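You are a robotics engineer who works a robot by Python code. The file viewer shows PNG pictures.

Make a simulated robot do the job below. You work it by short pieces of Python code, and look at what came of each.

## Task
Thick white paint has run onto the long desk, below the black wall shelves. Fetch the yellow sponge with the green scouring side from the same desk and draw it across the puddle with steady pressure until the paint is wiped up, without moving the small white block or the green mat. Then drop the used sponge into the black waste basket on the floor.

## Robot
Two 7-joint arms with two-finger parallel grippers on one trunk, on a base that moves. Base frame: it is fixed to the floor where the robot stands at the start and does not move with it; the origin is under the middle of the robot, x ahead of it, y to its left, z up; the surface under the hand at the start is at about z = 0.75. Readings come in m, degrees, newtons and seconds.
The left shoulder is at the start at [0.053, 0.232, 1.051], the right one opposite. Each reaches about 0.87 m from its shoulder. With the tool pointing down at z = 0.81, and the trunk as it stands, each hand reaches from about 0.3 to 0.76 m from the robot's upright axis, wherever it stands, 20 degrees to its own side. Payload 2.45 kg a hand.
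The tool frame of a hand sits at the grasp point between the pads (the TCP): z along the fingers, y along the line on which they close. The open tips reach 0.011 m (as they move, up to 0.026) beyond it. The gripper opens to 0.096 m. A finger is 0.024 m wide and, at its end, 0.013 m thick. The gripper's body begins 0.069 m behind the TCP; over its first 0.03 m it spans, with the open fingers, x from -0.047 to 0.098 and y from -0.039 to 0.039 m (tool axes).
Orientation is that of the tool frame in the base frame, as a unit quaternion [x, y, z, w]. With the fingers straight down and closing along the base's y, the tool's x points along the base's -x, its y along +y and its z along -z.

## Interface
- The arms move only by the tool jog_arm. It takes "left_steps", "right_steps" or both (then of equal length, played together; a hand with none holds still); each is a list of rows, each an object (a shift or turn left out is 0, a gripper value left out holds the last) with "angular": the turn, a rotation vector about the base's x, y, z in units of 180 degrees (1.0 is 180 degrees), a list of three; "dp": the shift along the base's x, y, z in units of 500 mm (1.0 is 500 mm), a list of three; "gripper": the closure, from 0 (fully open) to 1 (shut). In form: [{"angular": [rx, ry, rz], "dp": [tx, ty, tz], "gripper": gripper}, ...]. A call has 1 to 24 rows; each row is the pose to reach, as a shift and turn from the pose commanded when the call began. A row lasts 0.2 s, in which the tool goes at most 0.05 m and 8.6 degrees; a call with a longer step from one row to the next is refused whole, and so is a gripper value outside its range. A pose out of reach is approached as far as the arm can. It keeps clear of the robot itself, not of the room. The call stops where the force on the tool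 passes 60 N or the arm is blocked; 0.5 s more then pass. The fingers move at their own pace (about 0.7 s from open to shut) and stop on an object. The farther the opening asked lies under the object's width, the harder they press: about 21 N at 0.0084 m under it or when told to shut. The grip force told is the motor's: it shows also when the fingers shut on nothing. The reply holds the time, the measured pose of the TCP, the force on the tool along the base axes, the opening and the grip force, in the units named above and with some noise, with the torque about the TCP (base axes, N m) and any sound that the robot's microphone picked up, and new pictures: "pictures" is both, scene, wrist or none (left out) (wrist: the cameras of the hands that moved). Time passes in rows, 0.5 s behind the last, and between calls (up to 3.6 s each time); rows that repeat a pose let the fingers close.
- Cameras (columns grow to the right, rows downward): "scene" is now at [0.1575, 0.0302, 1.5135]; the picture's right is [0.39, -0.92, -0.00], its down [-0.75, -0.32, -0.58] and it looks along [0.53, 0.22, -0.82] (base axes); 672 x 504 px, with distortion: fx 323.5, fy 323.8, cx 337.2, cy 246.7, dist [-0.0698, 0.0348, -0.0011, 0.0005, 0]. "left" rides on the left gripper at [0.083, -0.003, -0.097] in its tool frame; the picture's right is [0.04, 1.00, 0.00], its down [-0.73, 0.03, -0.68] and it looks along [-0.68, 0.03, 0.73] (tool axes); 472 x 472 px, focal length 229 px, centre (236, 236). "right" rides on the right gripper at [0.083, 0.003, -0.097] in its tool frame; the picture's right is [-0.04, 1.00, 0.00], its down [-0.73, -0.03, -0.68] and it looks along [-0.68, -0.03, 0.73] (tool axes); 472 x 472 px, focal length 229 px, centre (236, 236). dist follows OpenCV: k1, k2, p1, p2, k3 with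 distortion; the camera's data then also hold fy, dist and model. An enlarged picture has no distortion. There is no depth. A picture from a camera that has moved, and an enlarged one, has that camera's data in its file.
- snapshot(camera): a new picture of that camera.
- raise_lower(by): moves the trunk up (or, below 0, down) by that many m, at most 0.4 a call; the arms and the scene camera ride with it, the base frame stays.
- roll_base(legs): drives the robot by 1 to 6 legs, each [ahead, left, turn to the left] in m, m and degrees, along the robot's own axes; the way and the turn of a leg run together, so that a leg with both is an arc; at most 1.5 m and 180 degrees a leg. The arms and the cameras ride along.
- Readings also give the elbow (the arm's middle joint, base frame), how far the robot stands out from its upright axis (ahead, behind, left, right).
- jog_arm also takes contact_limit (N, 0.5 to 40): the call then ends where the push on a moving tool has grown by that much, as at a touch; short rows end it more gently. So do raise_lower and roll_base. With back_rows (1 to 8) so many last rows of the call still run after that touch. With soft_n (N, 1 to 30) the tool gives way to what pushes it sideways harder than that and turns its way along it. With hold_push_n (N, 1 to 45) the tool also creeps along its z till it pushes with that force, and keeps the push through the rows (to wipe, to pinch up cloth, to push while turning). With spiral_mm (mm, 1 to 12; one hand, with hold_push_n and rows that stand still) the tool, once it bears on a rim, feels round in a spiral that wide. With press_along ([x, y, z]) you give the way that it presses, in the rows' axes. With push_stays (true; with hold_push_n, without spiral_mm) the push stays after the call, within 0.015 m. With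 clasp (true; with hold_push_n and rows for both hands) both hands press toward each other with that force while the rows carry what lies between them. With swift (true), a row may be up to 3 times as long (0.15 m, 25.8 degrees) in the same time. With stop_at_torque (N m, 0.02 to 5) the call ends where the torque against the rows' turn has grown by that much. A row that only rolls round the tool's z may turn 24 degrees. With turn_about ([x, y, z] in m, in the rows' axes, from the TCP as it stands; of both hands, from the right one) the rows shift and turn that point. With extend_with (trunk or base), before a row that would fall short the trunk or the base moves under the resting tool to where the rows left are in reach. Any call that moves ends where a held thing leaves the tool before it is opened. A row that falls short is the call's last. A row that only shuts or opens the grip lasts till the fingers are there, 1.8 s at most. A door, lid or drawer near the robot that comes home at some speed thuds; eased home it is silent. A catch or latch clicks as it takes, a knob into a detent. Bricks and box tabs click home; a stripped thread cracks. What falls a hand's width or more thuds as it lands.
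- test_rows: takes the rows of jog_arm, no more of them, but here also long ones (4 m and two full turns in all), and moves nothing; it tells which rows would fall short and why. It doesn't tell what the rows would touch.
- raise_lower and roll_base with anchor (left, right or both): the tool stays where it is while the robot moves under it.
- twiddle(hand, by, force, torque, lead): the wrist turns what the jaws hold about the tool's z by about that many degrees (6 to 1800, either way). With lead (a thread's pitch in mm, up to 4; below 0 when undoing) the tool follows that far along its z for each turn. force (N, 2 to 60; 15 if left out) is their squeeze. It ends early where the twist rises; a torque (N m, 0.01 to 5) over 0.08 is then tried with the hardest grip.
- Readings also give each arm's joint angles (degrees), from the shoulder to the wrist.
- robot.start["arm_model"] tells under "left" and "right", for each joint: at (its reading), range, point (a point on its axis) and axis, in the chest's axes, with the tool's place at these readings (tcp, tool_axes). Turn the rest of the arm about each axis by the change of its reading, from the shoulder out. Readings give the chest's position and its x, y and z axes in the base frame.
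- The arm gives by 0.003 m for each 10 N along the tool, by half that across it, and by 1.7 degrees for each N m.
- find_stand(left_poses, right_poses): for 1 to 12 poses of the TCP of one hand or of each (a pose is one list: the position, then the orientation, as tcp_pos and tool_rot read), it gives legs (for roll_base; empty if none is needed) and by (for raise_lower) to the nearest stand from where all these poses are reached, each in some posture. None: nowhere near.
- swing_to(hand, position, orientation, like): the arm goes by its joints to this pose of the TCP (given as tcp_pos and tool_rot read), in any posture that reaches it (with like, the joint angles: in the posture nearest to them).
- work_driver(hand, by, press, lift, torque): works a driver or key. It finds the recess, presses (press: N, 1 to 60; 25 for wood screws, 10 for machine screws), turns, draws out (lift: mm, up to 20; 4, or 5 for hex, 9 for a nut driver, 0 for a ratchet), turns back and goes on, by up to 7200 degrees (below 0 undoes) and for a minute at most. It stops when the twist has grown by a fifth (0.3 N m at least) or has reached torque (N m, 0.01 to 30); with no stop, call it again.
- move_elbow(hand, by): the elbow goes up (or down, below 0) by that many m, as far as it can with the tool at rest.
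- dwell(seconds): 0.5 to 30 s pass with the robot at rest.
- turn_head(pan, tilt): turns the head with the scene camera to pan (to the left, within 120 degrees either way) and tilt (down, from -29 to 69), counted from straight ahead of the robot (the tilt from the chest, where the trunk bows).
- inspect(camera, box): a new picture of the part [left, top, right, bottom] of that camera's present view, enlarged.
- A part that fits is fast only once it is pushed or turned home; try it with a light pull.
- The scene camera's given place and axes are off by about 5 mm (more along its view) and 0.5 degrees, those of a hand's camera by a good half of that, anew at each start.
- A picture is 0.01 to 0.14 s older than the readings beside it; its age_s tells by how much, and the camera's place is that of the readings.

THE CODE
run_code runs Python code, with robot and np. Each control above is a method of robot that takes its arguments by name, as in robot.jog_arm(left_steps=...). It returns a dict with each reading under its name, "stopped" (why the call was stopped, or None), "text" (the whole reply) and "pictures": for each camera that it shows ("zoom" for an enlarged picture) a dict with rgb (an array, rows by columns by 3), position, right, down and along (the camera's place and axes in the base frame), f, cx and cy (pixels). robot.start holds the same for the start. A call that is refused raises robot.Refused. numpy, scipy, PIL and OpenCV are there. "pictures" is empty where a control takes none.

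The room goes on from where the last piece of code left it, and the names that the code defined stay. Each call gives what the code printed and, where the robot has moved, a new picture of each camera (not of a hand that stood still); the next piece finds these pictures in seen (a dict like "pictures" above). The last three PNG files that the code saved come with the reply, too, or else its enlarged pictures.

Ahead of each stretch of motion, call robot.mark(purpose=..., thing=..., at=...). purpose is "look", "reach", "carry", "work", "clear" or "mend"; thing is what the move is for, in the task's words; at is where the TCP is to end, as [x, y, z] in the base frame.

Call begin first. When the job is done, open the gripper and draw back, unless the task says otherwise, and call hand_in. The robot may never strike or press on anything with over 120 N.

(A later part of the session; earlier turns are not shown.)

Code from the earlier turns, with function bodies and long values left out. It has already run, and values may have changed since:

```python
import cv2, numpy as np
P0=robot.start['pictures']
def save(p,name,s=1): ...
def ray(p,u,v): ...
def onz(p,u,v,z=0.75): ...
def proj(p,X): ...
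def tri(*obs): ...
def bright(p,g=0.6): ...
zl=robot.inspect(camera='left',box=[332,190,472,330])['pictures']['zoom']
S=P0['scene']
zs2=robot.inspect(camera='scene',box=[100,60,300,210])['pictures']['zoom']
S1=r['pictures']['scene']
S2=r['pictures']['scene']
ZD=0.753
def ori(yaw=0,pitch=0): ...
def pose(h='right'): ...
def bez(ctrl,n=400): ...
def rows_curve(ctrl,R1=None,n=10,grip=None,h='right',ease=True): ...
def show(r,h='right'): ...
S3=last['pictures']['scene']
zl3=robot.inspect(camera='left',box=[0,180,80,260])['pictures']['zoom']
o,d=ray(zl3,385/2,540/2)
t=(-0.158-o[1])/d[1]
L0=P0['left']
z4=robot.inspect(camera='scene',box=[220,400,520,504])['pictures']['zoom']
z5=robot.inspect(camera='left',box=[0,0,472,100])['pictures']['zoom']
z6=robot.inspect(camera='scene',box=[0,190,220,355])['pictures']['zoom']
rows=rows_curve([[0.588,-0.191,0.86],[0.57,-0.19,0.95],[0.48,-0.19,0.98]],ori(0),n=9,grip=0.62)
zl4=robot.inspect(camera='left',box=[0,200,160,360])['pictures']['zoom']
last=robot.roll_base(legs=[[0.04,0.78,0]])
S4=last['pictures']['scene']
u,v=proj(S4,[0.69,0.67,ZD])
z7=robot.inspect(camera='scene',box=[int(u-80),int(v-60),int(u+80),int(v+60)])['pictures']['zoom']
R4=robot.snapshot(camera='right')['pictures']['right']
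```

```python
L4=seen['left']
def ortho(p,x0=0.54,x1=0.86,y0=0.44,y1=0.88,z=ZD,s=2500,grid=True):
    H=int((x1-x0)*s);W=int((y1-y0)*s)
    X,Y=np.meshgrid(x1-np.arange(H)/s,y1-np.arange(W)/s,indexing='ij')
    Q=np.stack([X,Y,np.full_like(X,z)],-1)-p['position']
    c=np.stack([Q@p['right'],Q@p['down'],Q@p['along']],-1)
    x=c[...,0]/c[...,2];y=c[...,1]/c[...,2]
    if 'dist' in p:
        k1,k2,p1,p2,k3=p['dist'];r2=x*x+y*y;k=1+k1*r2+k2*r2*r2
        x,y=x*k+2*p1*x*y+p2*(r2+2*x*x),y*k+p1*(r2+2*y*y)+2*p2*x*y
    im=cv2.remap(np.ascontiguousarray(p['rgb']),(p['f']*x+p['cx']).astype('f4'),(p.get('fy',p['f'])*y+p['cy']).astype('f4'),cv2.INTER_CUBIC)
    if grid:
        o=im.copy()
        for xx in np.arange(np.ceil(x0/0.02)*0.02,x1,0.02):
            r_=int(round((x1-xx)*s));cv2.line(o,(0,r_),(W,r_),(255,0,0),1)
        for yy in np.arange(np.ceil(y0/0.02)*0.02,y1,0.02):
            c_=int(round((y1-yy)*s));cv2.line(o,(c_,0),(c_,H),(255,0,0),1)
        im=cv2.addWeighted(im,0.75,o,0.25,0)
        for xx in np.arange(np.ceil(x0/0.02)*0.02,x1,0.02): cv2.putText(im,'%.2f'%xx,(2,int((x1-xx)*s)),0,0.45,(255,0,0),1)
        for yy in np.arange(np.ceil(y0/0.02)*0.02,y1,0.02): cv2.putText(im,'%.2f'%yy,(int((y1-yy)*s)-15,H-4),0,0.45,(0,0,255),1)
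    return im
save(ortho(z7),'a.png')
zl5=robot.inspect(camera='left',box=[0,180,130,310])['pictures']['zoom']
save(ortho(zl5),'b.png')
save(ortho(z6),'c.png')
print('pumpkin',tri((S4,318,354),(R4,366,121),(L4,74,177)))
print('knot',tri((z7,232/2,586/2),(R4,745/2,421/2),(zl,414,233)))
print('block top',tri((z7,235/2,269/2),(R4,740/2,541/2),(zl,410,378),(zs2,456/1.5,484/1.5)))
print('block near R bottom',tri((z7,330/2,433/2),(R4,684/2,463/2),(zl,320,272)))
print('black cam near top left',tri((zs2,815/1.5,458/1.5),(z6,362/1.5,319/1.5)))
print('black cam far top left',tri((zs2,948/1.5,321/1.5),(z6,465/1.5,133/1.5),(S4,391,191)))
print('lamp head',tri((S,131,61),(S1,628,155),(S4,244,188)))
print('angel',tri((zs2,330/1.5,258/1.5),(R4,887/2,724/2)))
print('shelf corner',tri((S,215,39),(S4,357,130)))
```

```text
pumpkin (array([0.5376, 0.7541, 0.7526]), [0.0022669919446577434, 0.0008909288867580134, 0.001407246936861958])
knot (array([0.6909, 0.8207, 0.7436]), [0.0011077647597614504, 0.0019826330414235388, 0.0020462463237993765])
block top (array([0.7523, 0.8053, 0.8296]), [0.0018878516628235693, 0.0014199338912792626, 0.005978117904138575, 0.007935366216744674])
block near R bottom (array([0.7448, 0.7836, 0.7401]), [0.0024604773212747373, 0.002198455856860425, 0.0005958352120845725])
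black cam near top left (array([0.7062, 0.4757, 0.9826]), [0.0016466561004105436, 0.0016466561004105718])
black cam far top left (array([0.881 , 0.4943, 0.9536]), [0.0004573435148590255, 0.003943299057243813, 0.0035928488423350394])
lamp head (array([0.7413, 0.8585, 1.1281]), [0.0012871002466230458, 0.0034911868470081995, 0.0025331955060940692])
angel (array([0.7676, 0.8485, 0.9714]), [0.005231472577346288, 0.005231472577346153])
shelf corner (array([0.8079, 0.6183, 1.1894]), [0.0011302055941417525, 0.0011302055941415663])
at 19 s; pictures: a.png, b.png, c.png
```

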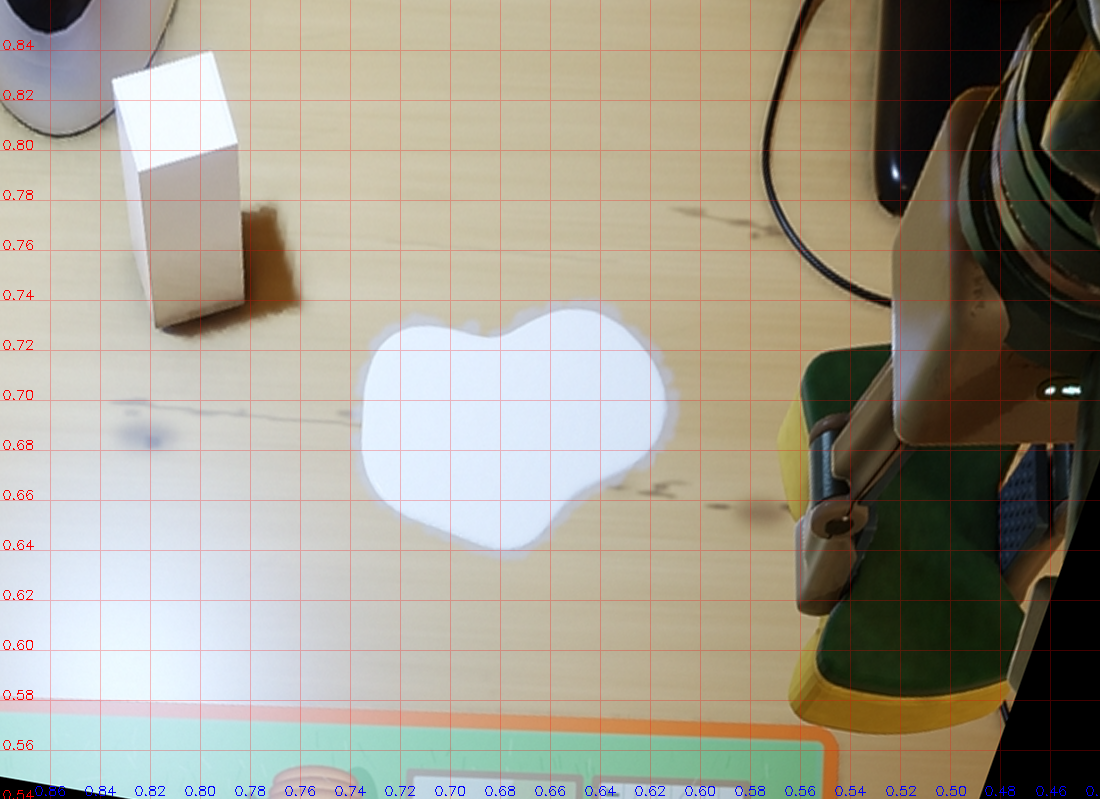

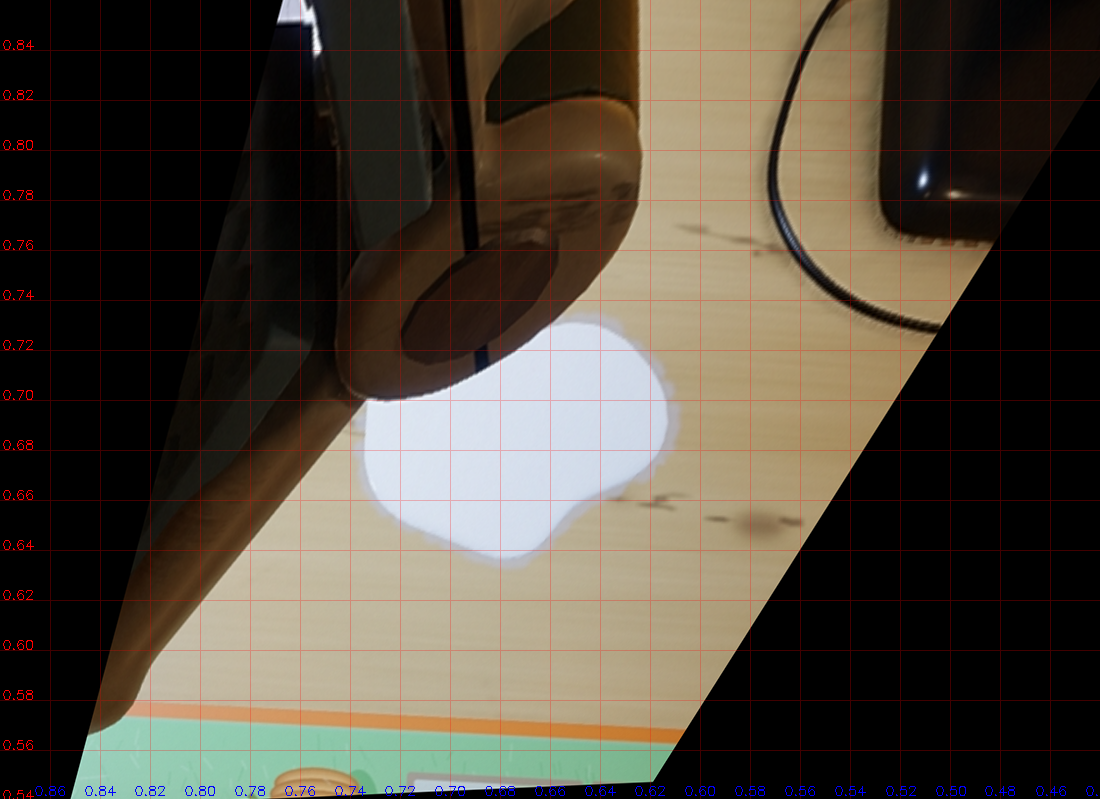

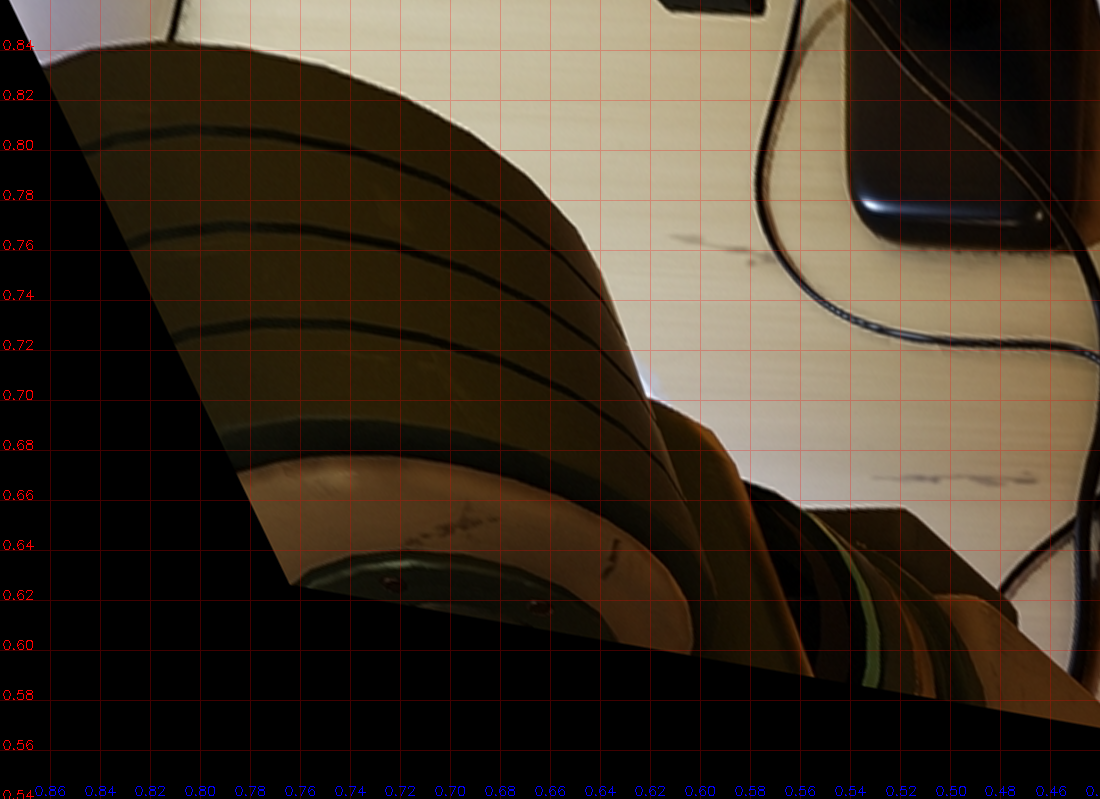

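```python
print('device corner',onz(zs2,815/1.5,458/1.5,0.954),onz(z6,362/1.5,319/1.5,0.954))
rows=rows_curve([[0.62,0.62,0.94],[0.693,0.718,0.87],[0.693,0.722,0.797]],ori(0),n=11)
print(robot.test_rows(right_steps=rows)['text'])
p0,_=pose()
tt=rows+[{'dp':((np.array(q)-p0)/0.5).tolist(),'angular':rows[-1]['angular']} for q in [(0.71,0.73,0.778),(0.72,0.62,0.778),(0.66,0.58,0.778),(0.66,0.75,0.778)]]
t=robot.test_rows(right_steps=tt)['text'];print(t)
if 'every row is in reach' in t:
    robot.mark(purpose='carry',thing='yellow sponge',at=[0.693,0.722,0.797])
    last=robot.jog_arm(right_steps=rows,pictures='both'); show(last)
    BOX=[int(u-80),int(v-60),int(u+80),int(v+60)]
    z8=robot.inspect(camera='scene',box=BOX)['pictures']['zoom']; save(z8,'a.png',1.5)
    zl6=robot.inspect(camera='left',box=[0,180,130,310])['pictures']['zoom']; save(zl6,'b.png',2)
```

```text
device corner [0.7381 0.5015 0.954 ] [0.7325 0.4997 0.954 ]
every row is in reach
every row is in reach
stopped: None
  t 21.4
  right_tcp_pos [0.6936, 0.7248, 0.7954]
  right_tool_rot [0.002, 1.0, -0.002, 0.003]
  right_ft_force [-0.7, -0.4, -0.6]
  right_ft_torque [0.03, 0.01, 0.04]
  right_grip_width 0.0391
  right_gripper_force 8.3
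  right_joint angles [95.4, 8.1, -91.6, 50.9, -92.0, 85.7, -136.6]
  right_elbow [0.4353, 0.5287, 1.028]
  robot x, y, heading [0.0413, 0.7785, 0.4]
  stands out [0.707, 0.282, 0.594, 0.319]
  chest position [0.0762, 0.7786, 1.0537]
at 22 s; pictures: scene, right, a.png, b.png
```

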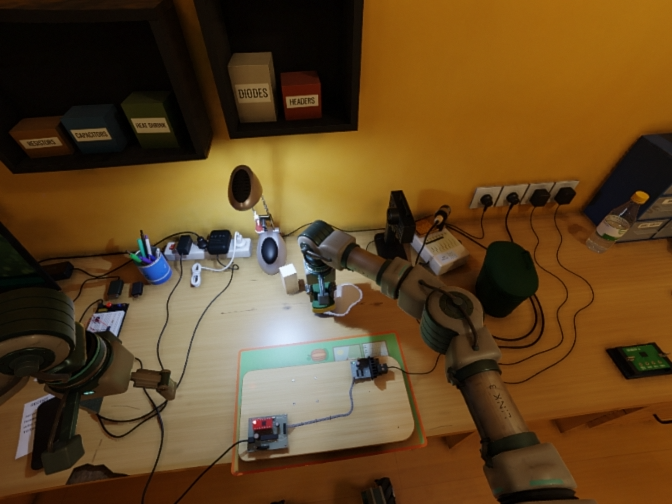

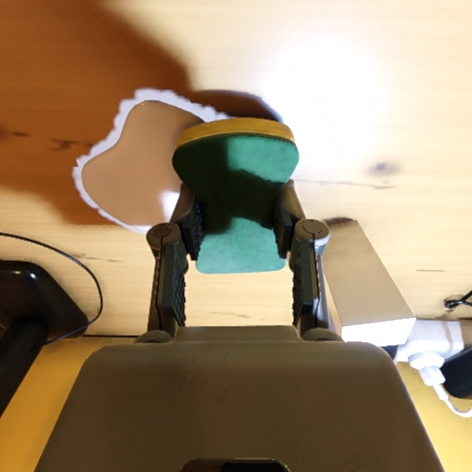

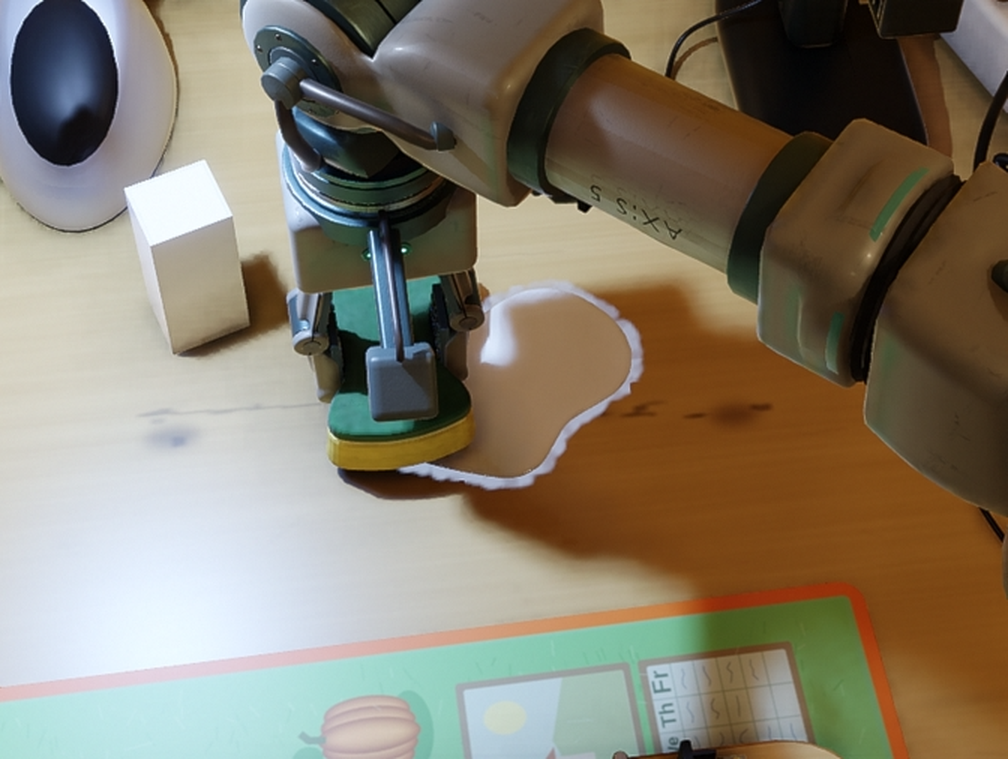

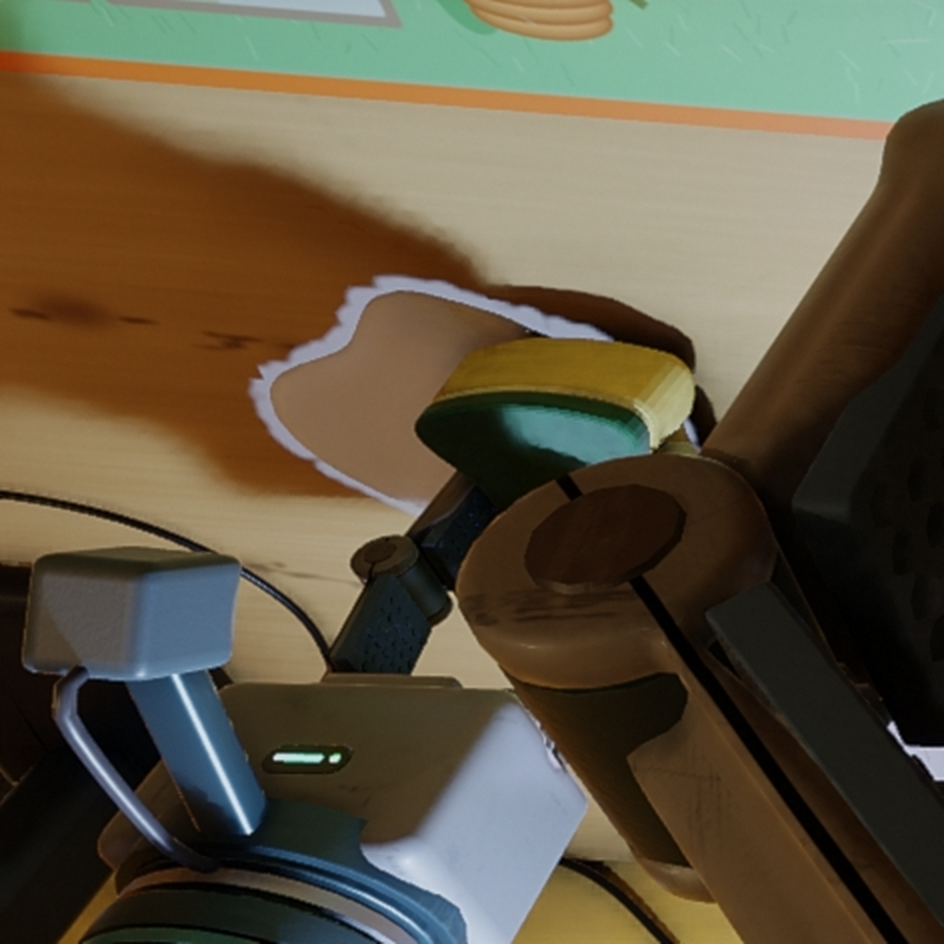

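```python
R5=seen['right']
print('puddle by wrist cam',[onz(R5,*b,0.751) for b in [(145,89),(73,172),(135,231)]],'block',onz(R5,356,220,0.751))
print('sponge near bottom',onz(R5,236,118,0.7954-0.034),'far top',onz(R5,242,273,0.7954-0.003))
def rows_poly(pts,step=0.01,still=0,h='right'):
    p0,_=pose(h); P=np.array([p0[:2]]+[q[:2] for q in pts],float)
    s=np.r_[0,np.cumsum(np.linalg.norm(np.diff(P,axis=0),axis=1))]
    n=min(24-still,int(np.ceil(s[-1]/step)))
    rows=[{'dp':[0,0,0]} for _ in range(still)]
    for i in range(1,n+1):
        q=[np.interp(s[-1]*i/n,s,P[:,k]) for k in range(2)]
        rows.append({'dp':[(q[0]-p0[0])/0.5,(q[1]-p0[1])/0.5,0]})
    return rows
def look():
    global z8,zl6
    z8=robot.inspect(camera='scene',box=BOX)['pictures']['zoom']; save(ortho(z8),'a.png')
    zl6=robot.inspect(camera='left',box=[0,180,130,310])['pictures']['zoom']; save(bright(zl6,0.8),'b.png',2)
robot.mark(purpose='work',thing='white paint puddle',at=[0.69,0.605,0.783])
rows=rows_poly([(0.694,0.65),(0.690,0.605)],step=0.008,still=5)
last=robot.jog_arm(right_steps=rows,hold_push_n=6,pictures='both'); print(last['text'])
look()
```

```text
puddle by wrist cam [array([0.6335, 0.6776, 0.751 ]), array([0.6784, 0.6145, 0.751 ]), array([0.7323, 0.6378, 0.751 ])] block [0.7279 0.8163 0.751 ]
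sponge near bottom [0.6467 0.7251 0.7614] far top [0.7383 0.7254 0.7924]
t: 26.1
left_tcp_pos: [0.4052, 1.0423, 1.0257]
left_tool_rot: [-0.003, 1.0, -0.002, -0.001]
left_ft_force: [-0.3, 0.6, 0.1]
left_ft_torque: [-0.04, 0.0, 0.01]
left_grip_width: 0.0961
left_gripper_force: 0.0
left_joint angles: [106.2, 60.2, -62.2, 124.5, -66.4, 115.0, -109.5]
left_elbow: [0.2776, 1.2949, 1.0885]
right_tcp_pos: [0.6885, 0.6062, 0.7821]
right_tool_rot: [0.001, 1.0, 0.002, 0.004]
right_ft_force: [0.2, 4.3, 5.2]
right_ft_torque: [0.12, 0.01, -0.04]
right_grip_width: 0.0395
right_gripper_force: 8.8
right_joint angles: [94.1, 24.5, -91.7, 62.3, -92.5, 83.8, -141.7]
right_elbow: [0.42, 0.4346, 1.0222]
right joints allow a turn about the tool's z of: [310.0, -30.0]
trunk travel left (down, up): [-0.222, 0.344]
robot x, y, heading: [0.0413, 0.7785, 0.4]
stands out: [0.701, 0.282, 0.594, 0.415]
chest position: [0.0761, 0.7803, 1.0542]
chest axes: [[0.9867, 0.0038, -0.1628], [-0.0042, 1.0, -0.002], [0.1628, 0.0026, 0.9867]]
head pan, tilt: [-10.1, 48.0]
at 27 s; pictures: scene, right, a.png, b.png
```

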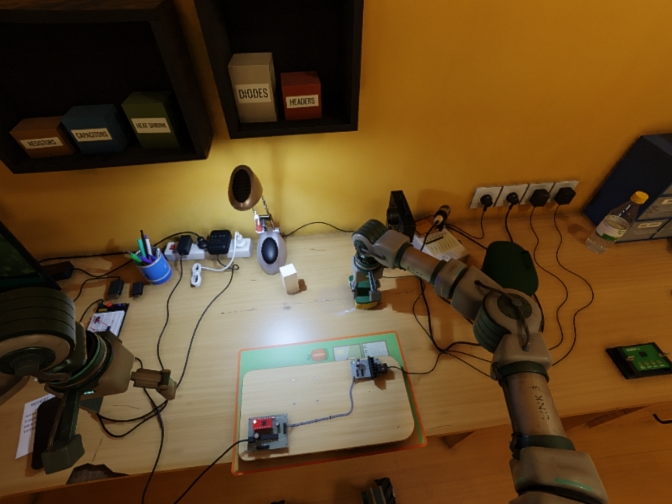

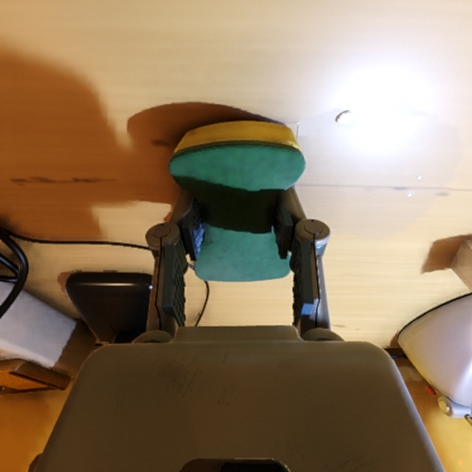

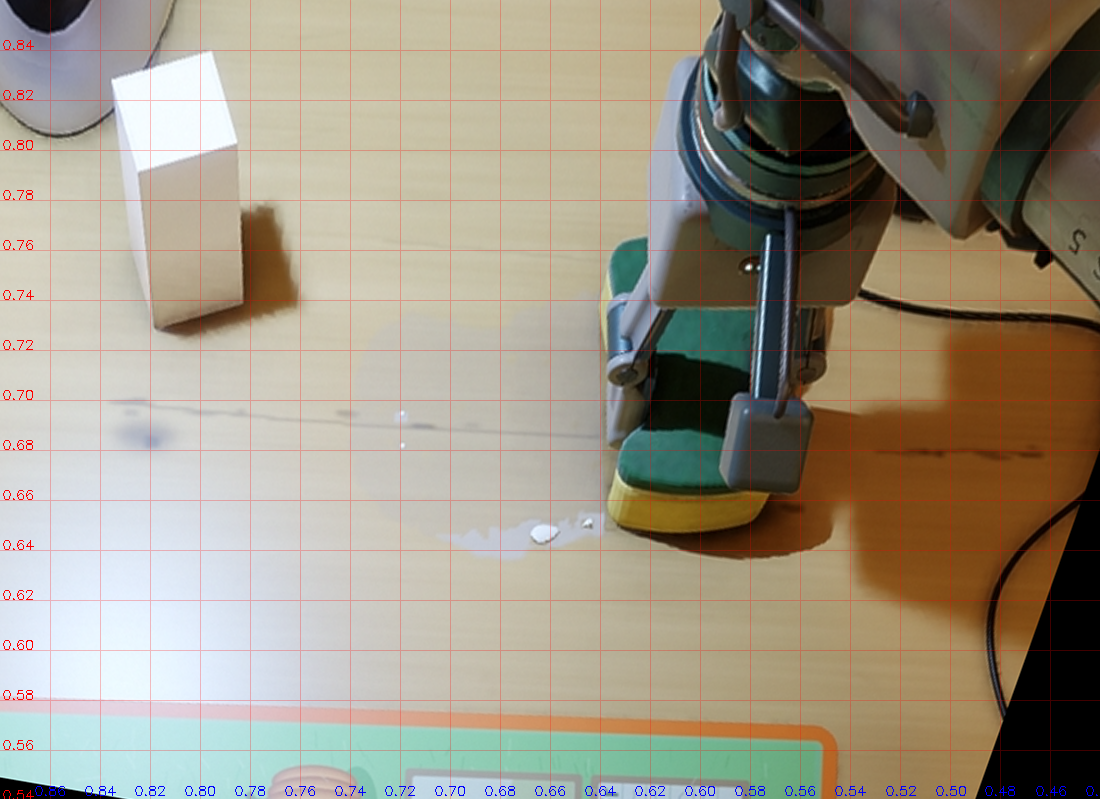

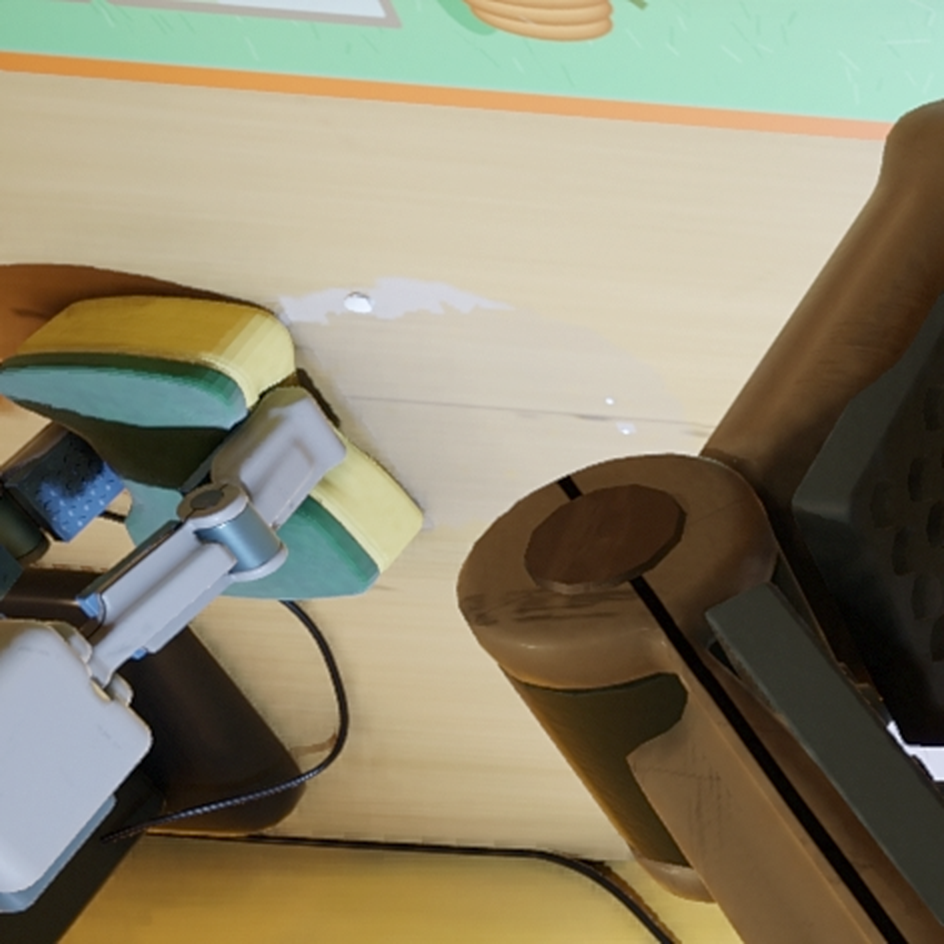

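```python
robot.mark(purpose='work',thing='white paint puddle',at=[0.675,0.745,0.782])
c=bez([[0.6885,0.6062],[0.678,0.590],[0.664,0.590],[0.665,0.625]],12)[1:]
rows=rows_poly(list(c)+[(0.668,0.70),(0.675,0.745)],step=0.009)
last=robot.jog_arm(right_steps=rows,hold_push_n=6,pictures='both'); show(last)
look()
```

```text
stopped: None
  t 31.2
  right_tcp_pos [0.6767, 0.7398, 0.7813]
  right_tool_rot [0.001, 1.0, -0.005, 0.0]
  right_ft_force [-0.4, -4.1, 5.1]
  right_ft_torque [-0.17, -0.03, -0.04]
  right_grip_width 0.0401
  right_gripper_force 8.9
  right_joint angles [93.9, 7.7, -91.8, 54.6, -93.4, 85.2, -132.5]
  right_elbow [0.4336, 0.53, 1.0213]
  robot x, y, heading [0.0413, 0.7785, 0.4]
  stands out [0.69, 0.282, 0.593, 0.318]
  chest position [0.0754, 0.7792, 1.0537]
at 32 s; pictures: scene, right, a.png, b.png
```

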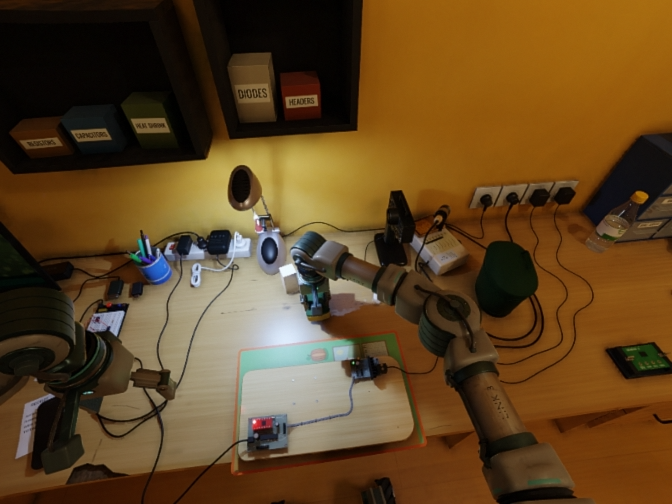

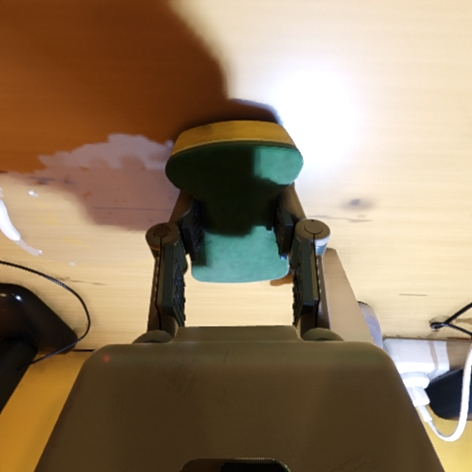

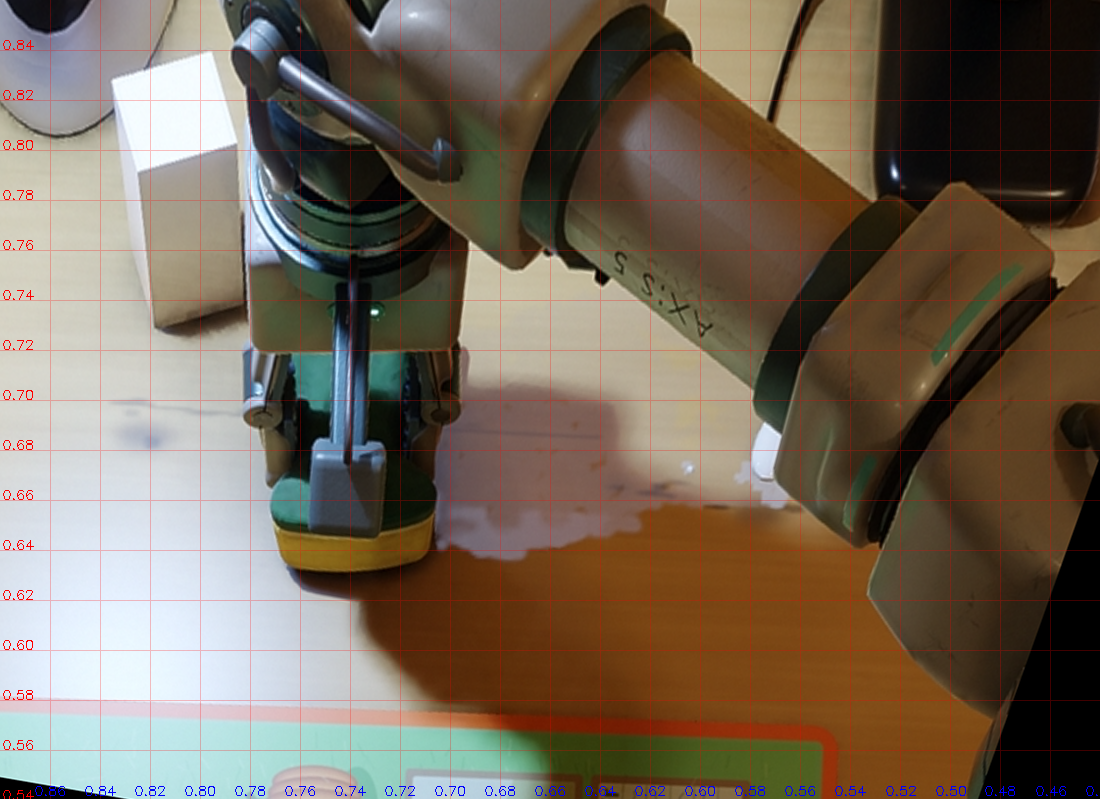

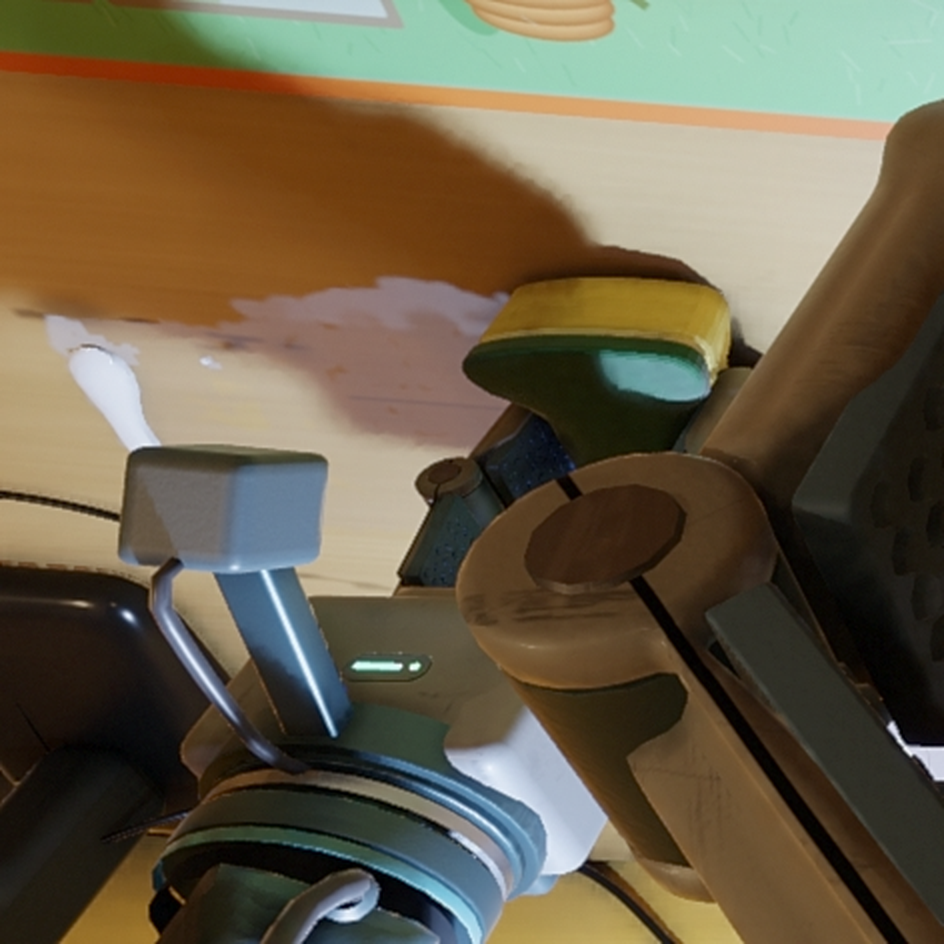

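```python
zr6=robot.inspect(camera='right',box=[0,110,190,300])['pictures']['zoom']; save(zr6,'a.png',2)
save(ortho(zr6,z=0.751),'b.png')
z9=robot.inspect(camera='scene',box=[340,175,470,275])['pictures']['zoom']; save(bright(z9,0.55),'c.png',2)
```

```text
at 32 s; pictures: a.png, b.png, c.png
```

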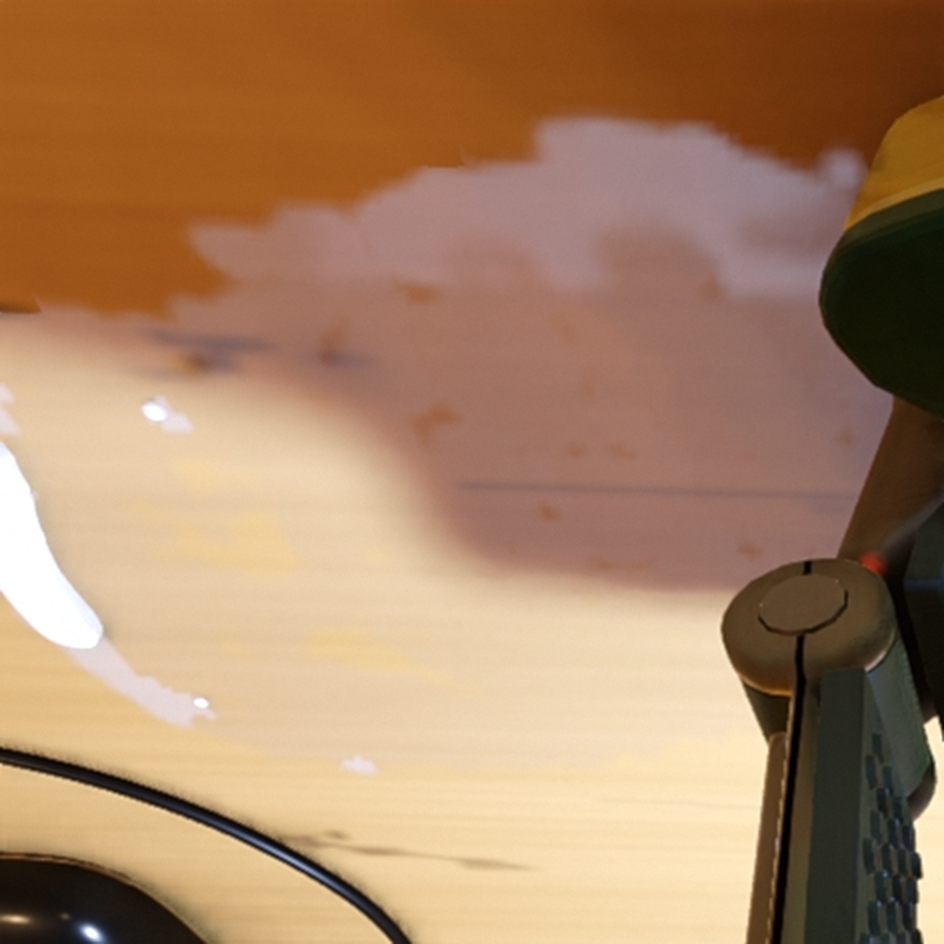

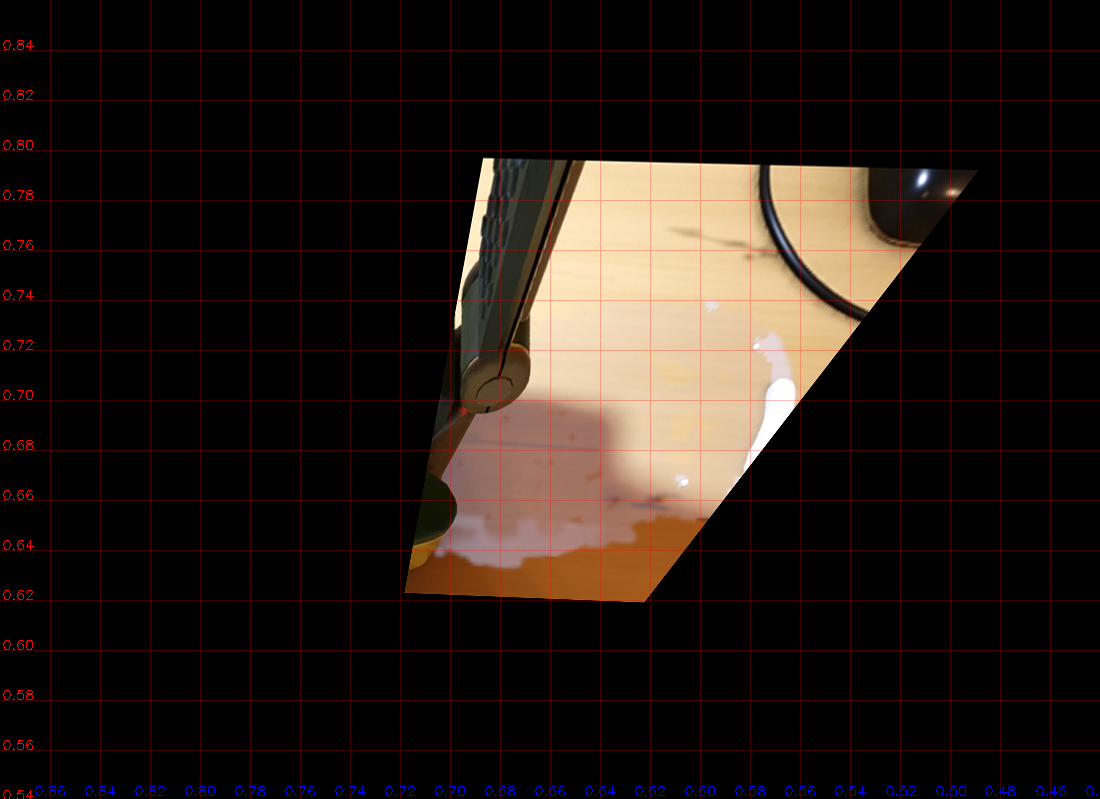

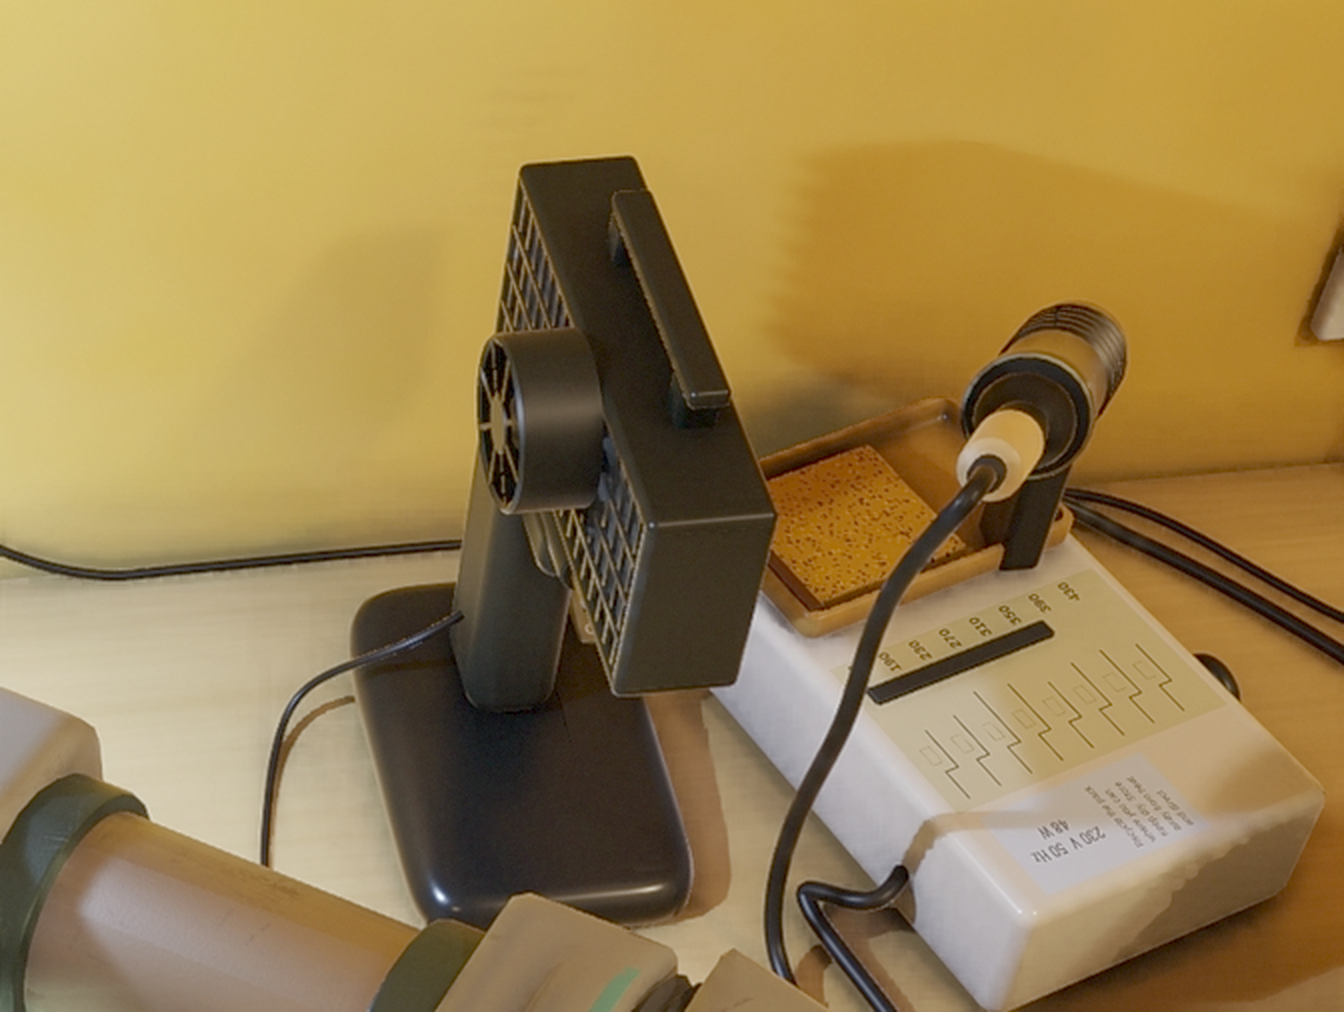

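```python
print('fan corner',tri((z9,650/2,525/2),(zs2,815/1.5,458/1.5),(z6,362/1.5,319/1.5)))
print('fan low corner',tri((z9,615/2,695/2),(z6,432/1.5,390/1.5)))
robot.mark(purpose='work',thing='white paint puddle',at=[0.702,0.615,0.781])
c=bez([[0.6767,0.7398],[0.695,0.738],[0.702,0.725],[0.702,0.70]],12)[1:]
rows=rows_poly(list(c)+[(0.702,0.610)],step=0.007)
last=robot.jog_arm(right_steps=rows,hold_push_n=8.5,pictures='both'); show(last)
look()
zr7=robot.inspect(camera='right',box=[282,70,472,260])['pictures']['zoom']; save(zr7,'c.png',2)
```

```text
fan corner (array([0.74  , 0.5034, 0.9523]), [0.004196676521762205, 0.0003211124278881092, 0.004122671403992984])
fan low corner (array([0.7398, 0.5029, 0.8897]), [0.003933279641445478, 0.003933279641445657])
stopped: None
  t 36.3
  right_tcp_pos [0.7009, 0.6147, 0.7794]
  right_tool_rot [0.0, 1.0, 0.002, 0.002]
  right_ft_force [-0.2, 5.4, 8.2]
  right_ft_torque [0.21, 0.02, 0.0]
  right_grip_width 0.0401
  right_gripper_force 9.6
  right_joint angles [93.6, 20.8, -91.0, 56.1, -92.5, 84.1, -144.5]
  right_elbow [0.4226, 0.4543, 1.0187]
  robot x, y, heading [0.0413, 0.7785, 0.4]
  stands out [0.714, 0.282, 0.594, 0.392]
  chest position [0.0763, 0.7805, 1.0551]
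at 36 s; pictures: scene, right, a.png, b.png, c.png
```

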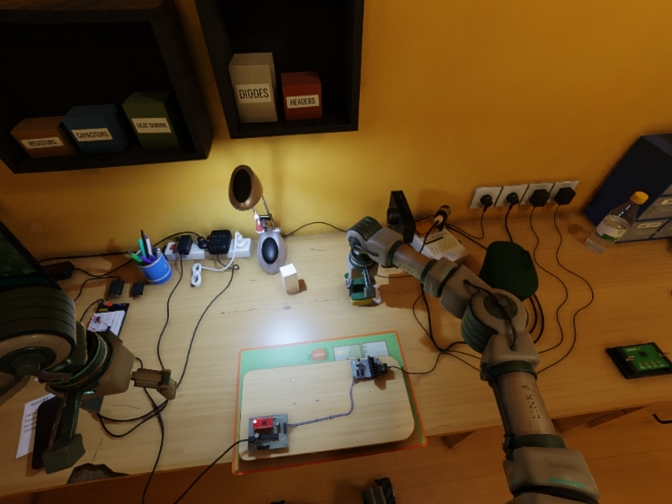

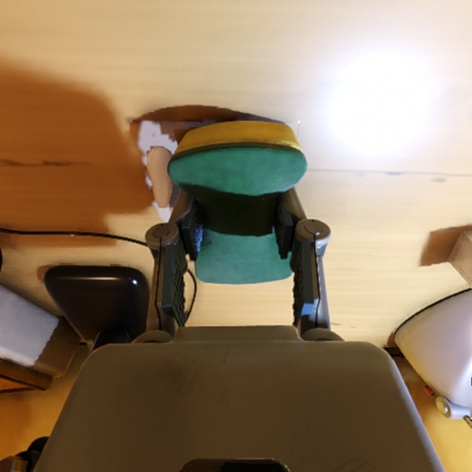

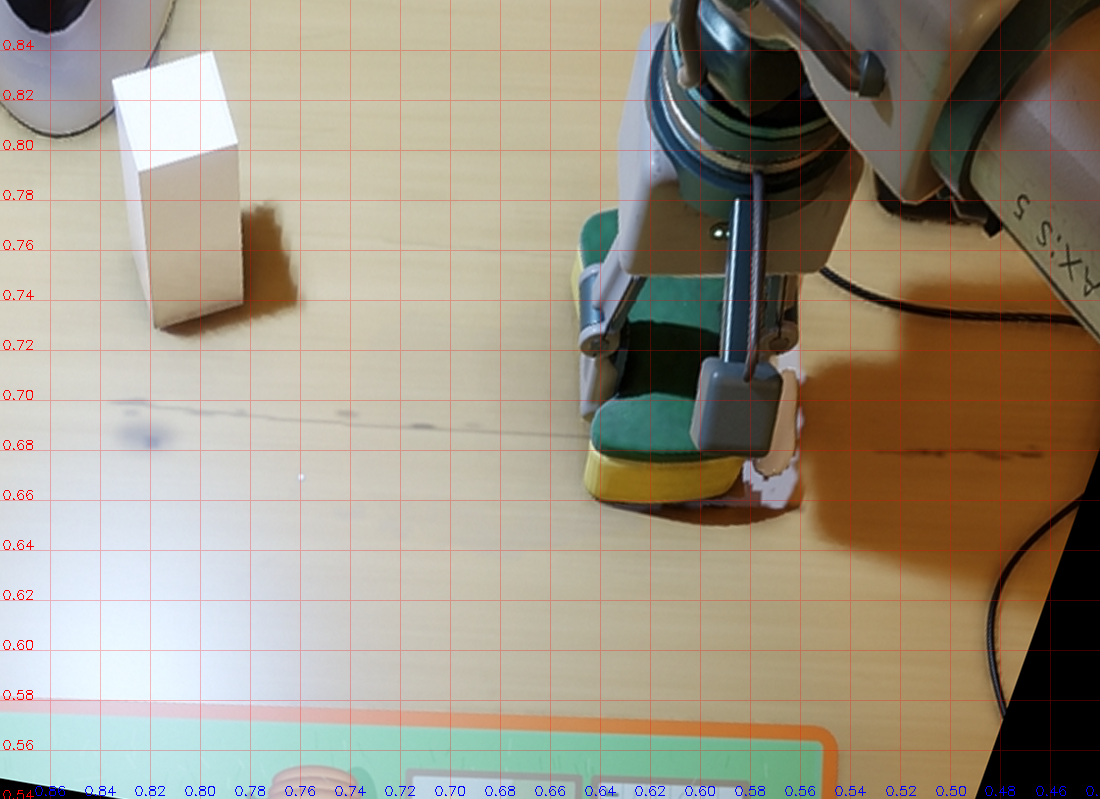

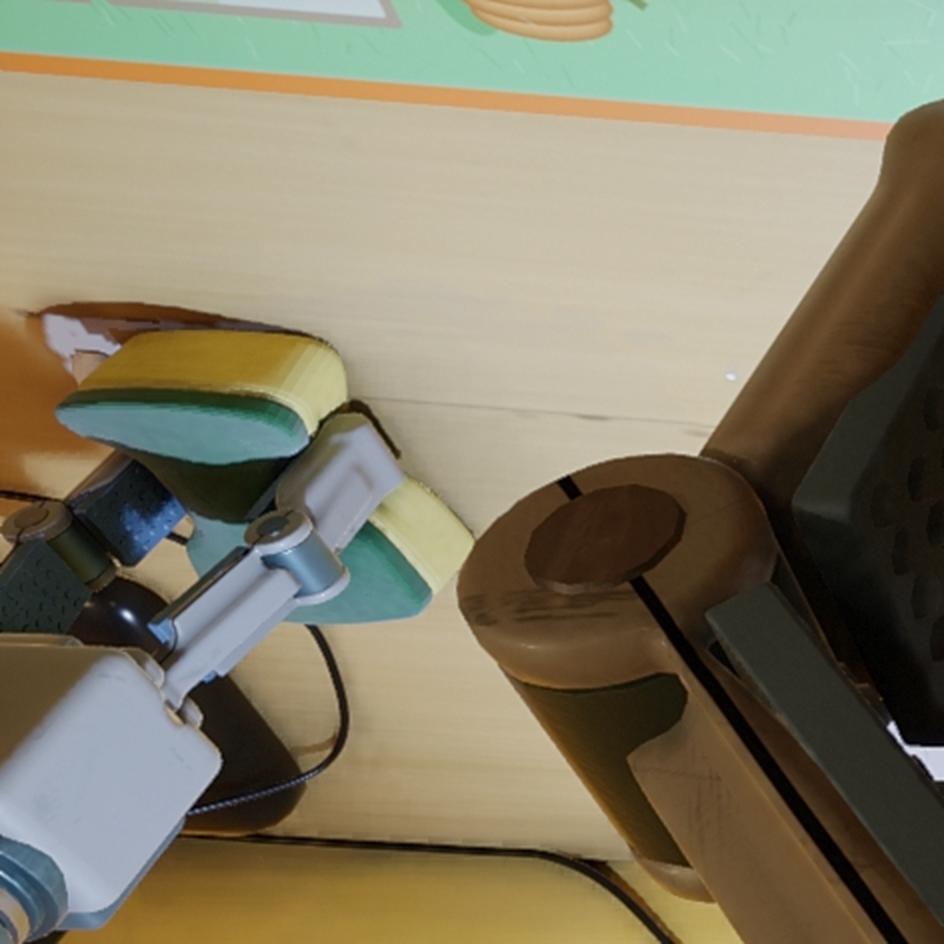

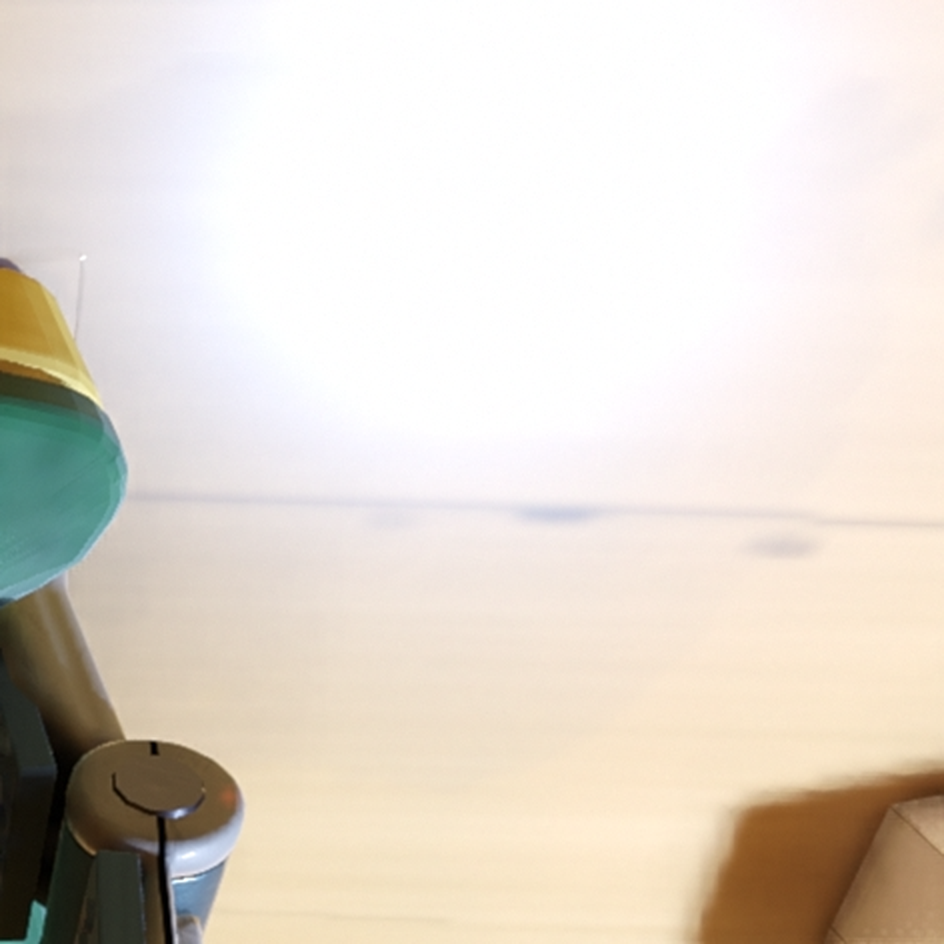

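```python
robot.mark(purpose='work',thing='white paint puddle',at=[0.675,0.563,0.781])
hop=[(0,0,0.010),(-0.003,-0.005,0.021),(-0.012,-0.021,0.026),(-0.022,-0.039,0.024),(-0.026,-0.047,0.017),(-0.026,-0.048,0.011)]
last=robot.jog_arm(right_steps=[{'dp':[a/0.5 for a in q]} for q in hop],pictures='both'); show(last)
look()
```

```text
stopped: None
  t 38.0
  right_tcp_pos [0.6746, 0.5628, 0.7864]
  right_tool_rot [0.0, 1.0, -0.003, 0.001]
  right_ft_force [-1.3, 0.3, 0.3]
  right_ft_torque [0.03, 0.0, 0.0]
  right_grip_width 0.0395
  right_gripper_force 8.0
  right_joint angles [94.2, 31.2, -91.1, 68.6, -93.0, 85.0, -142.2]
  right_elbow [0.4032, 0.3944, 1.0255]
  robot x, y, heading [0.0413, 0.7785, 0.4]
  stands out [0.688, 0.282, 0.593, 0.453]
  chest position [0.077, 0.7776, 1.0542]
at 38 s; pictures: scene, right, a.png, b.png
```

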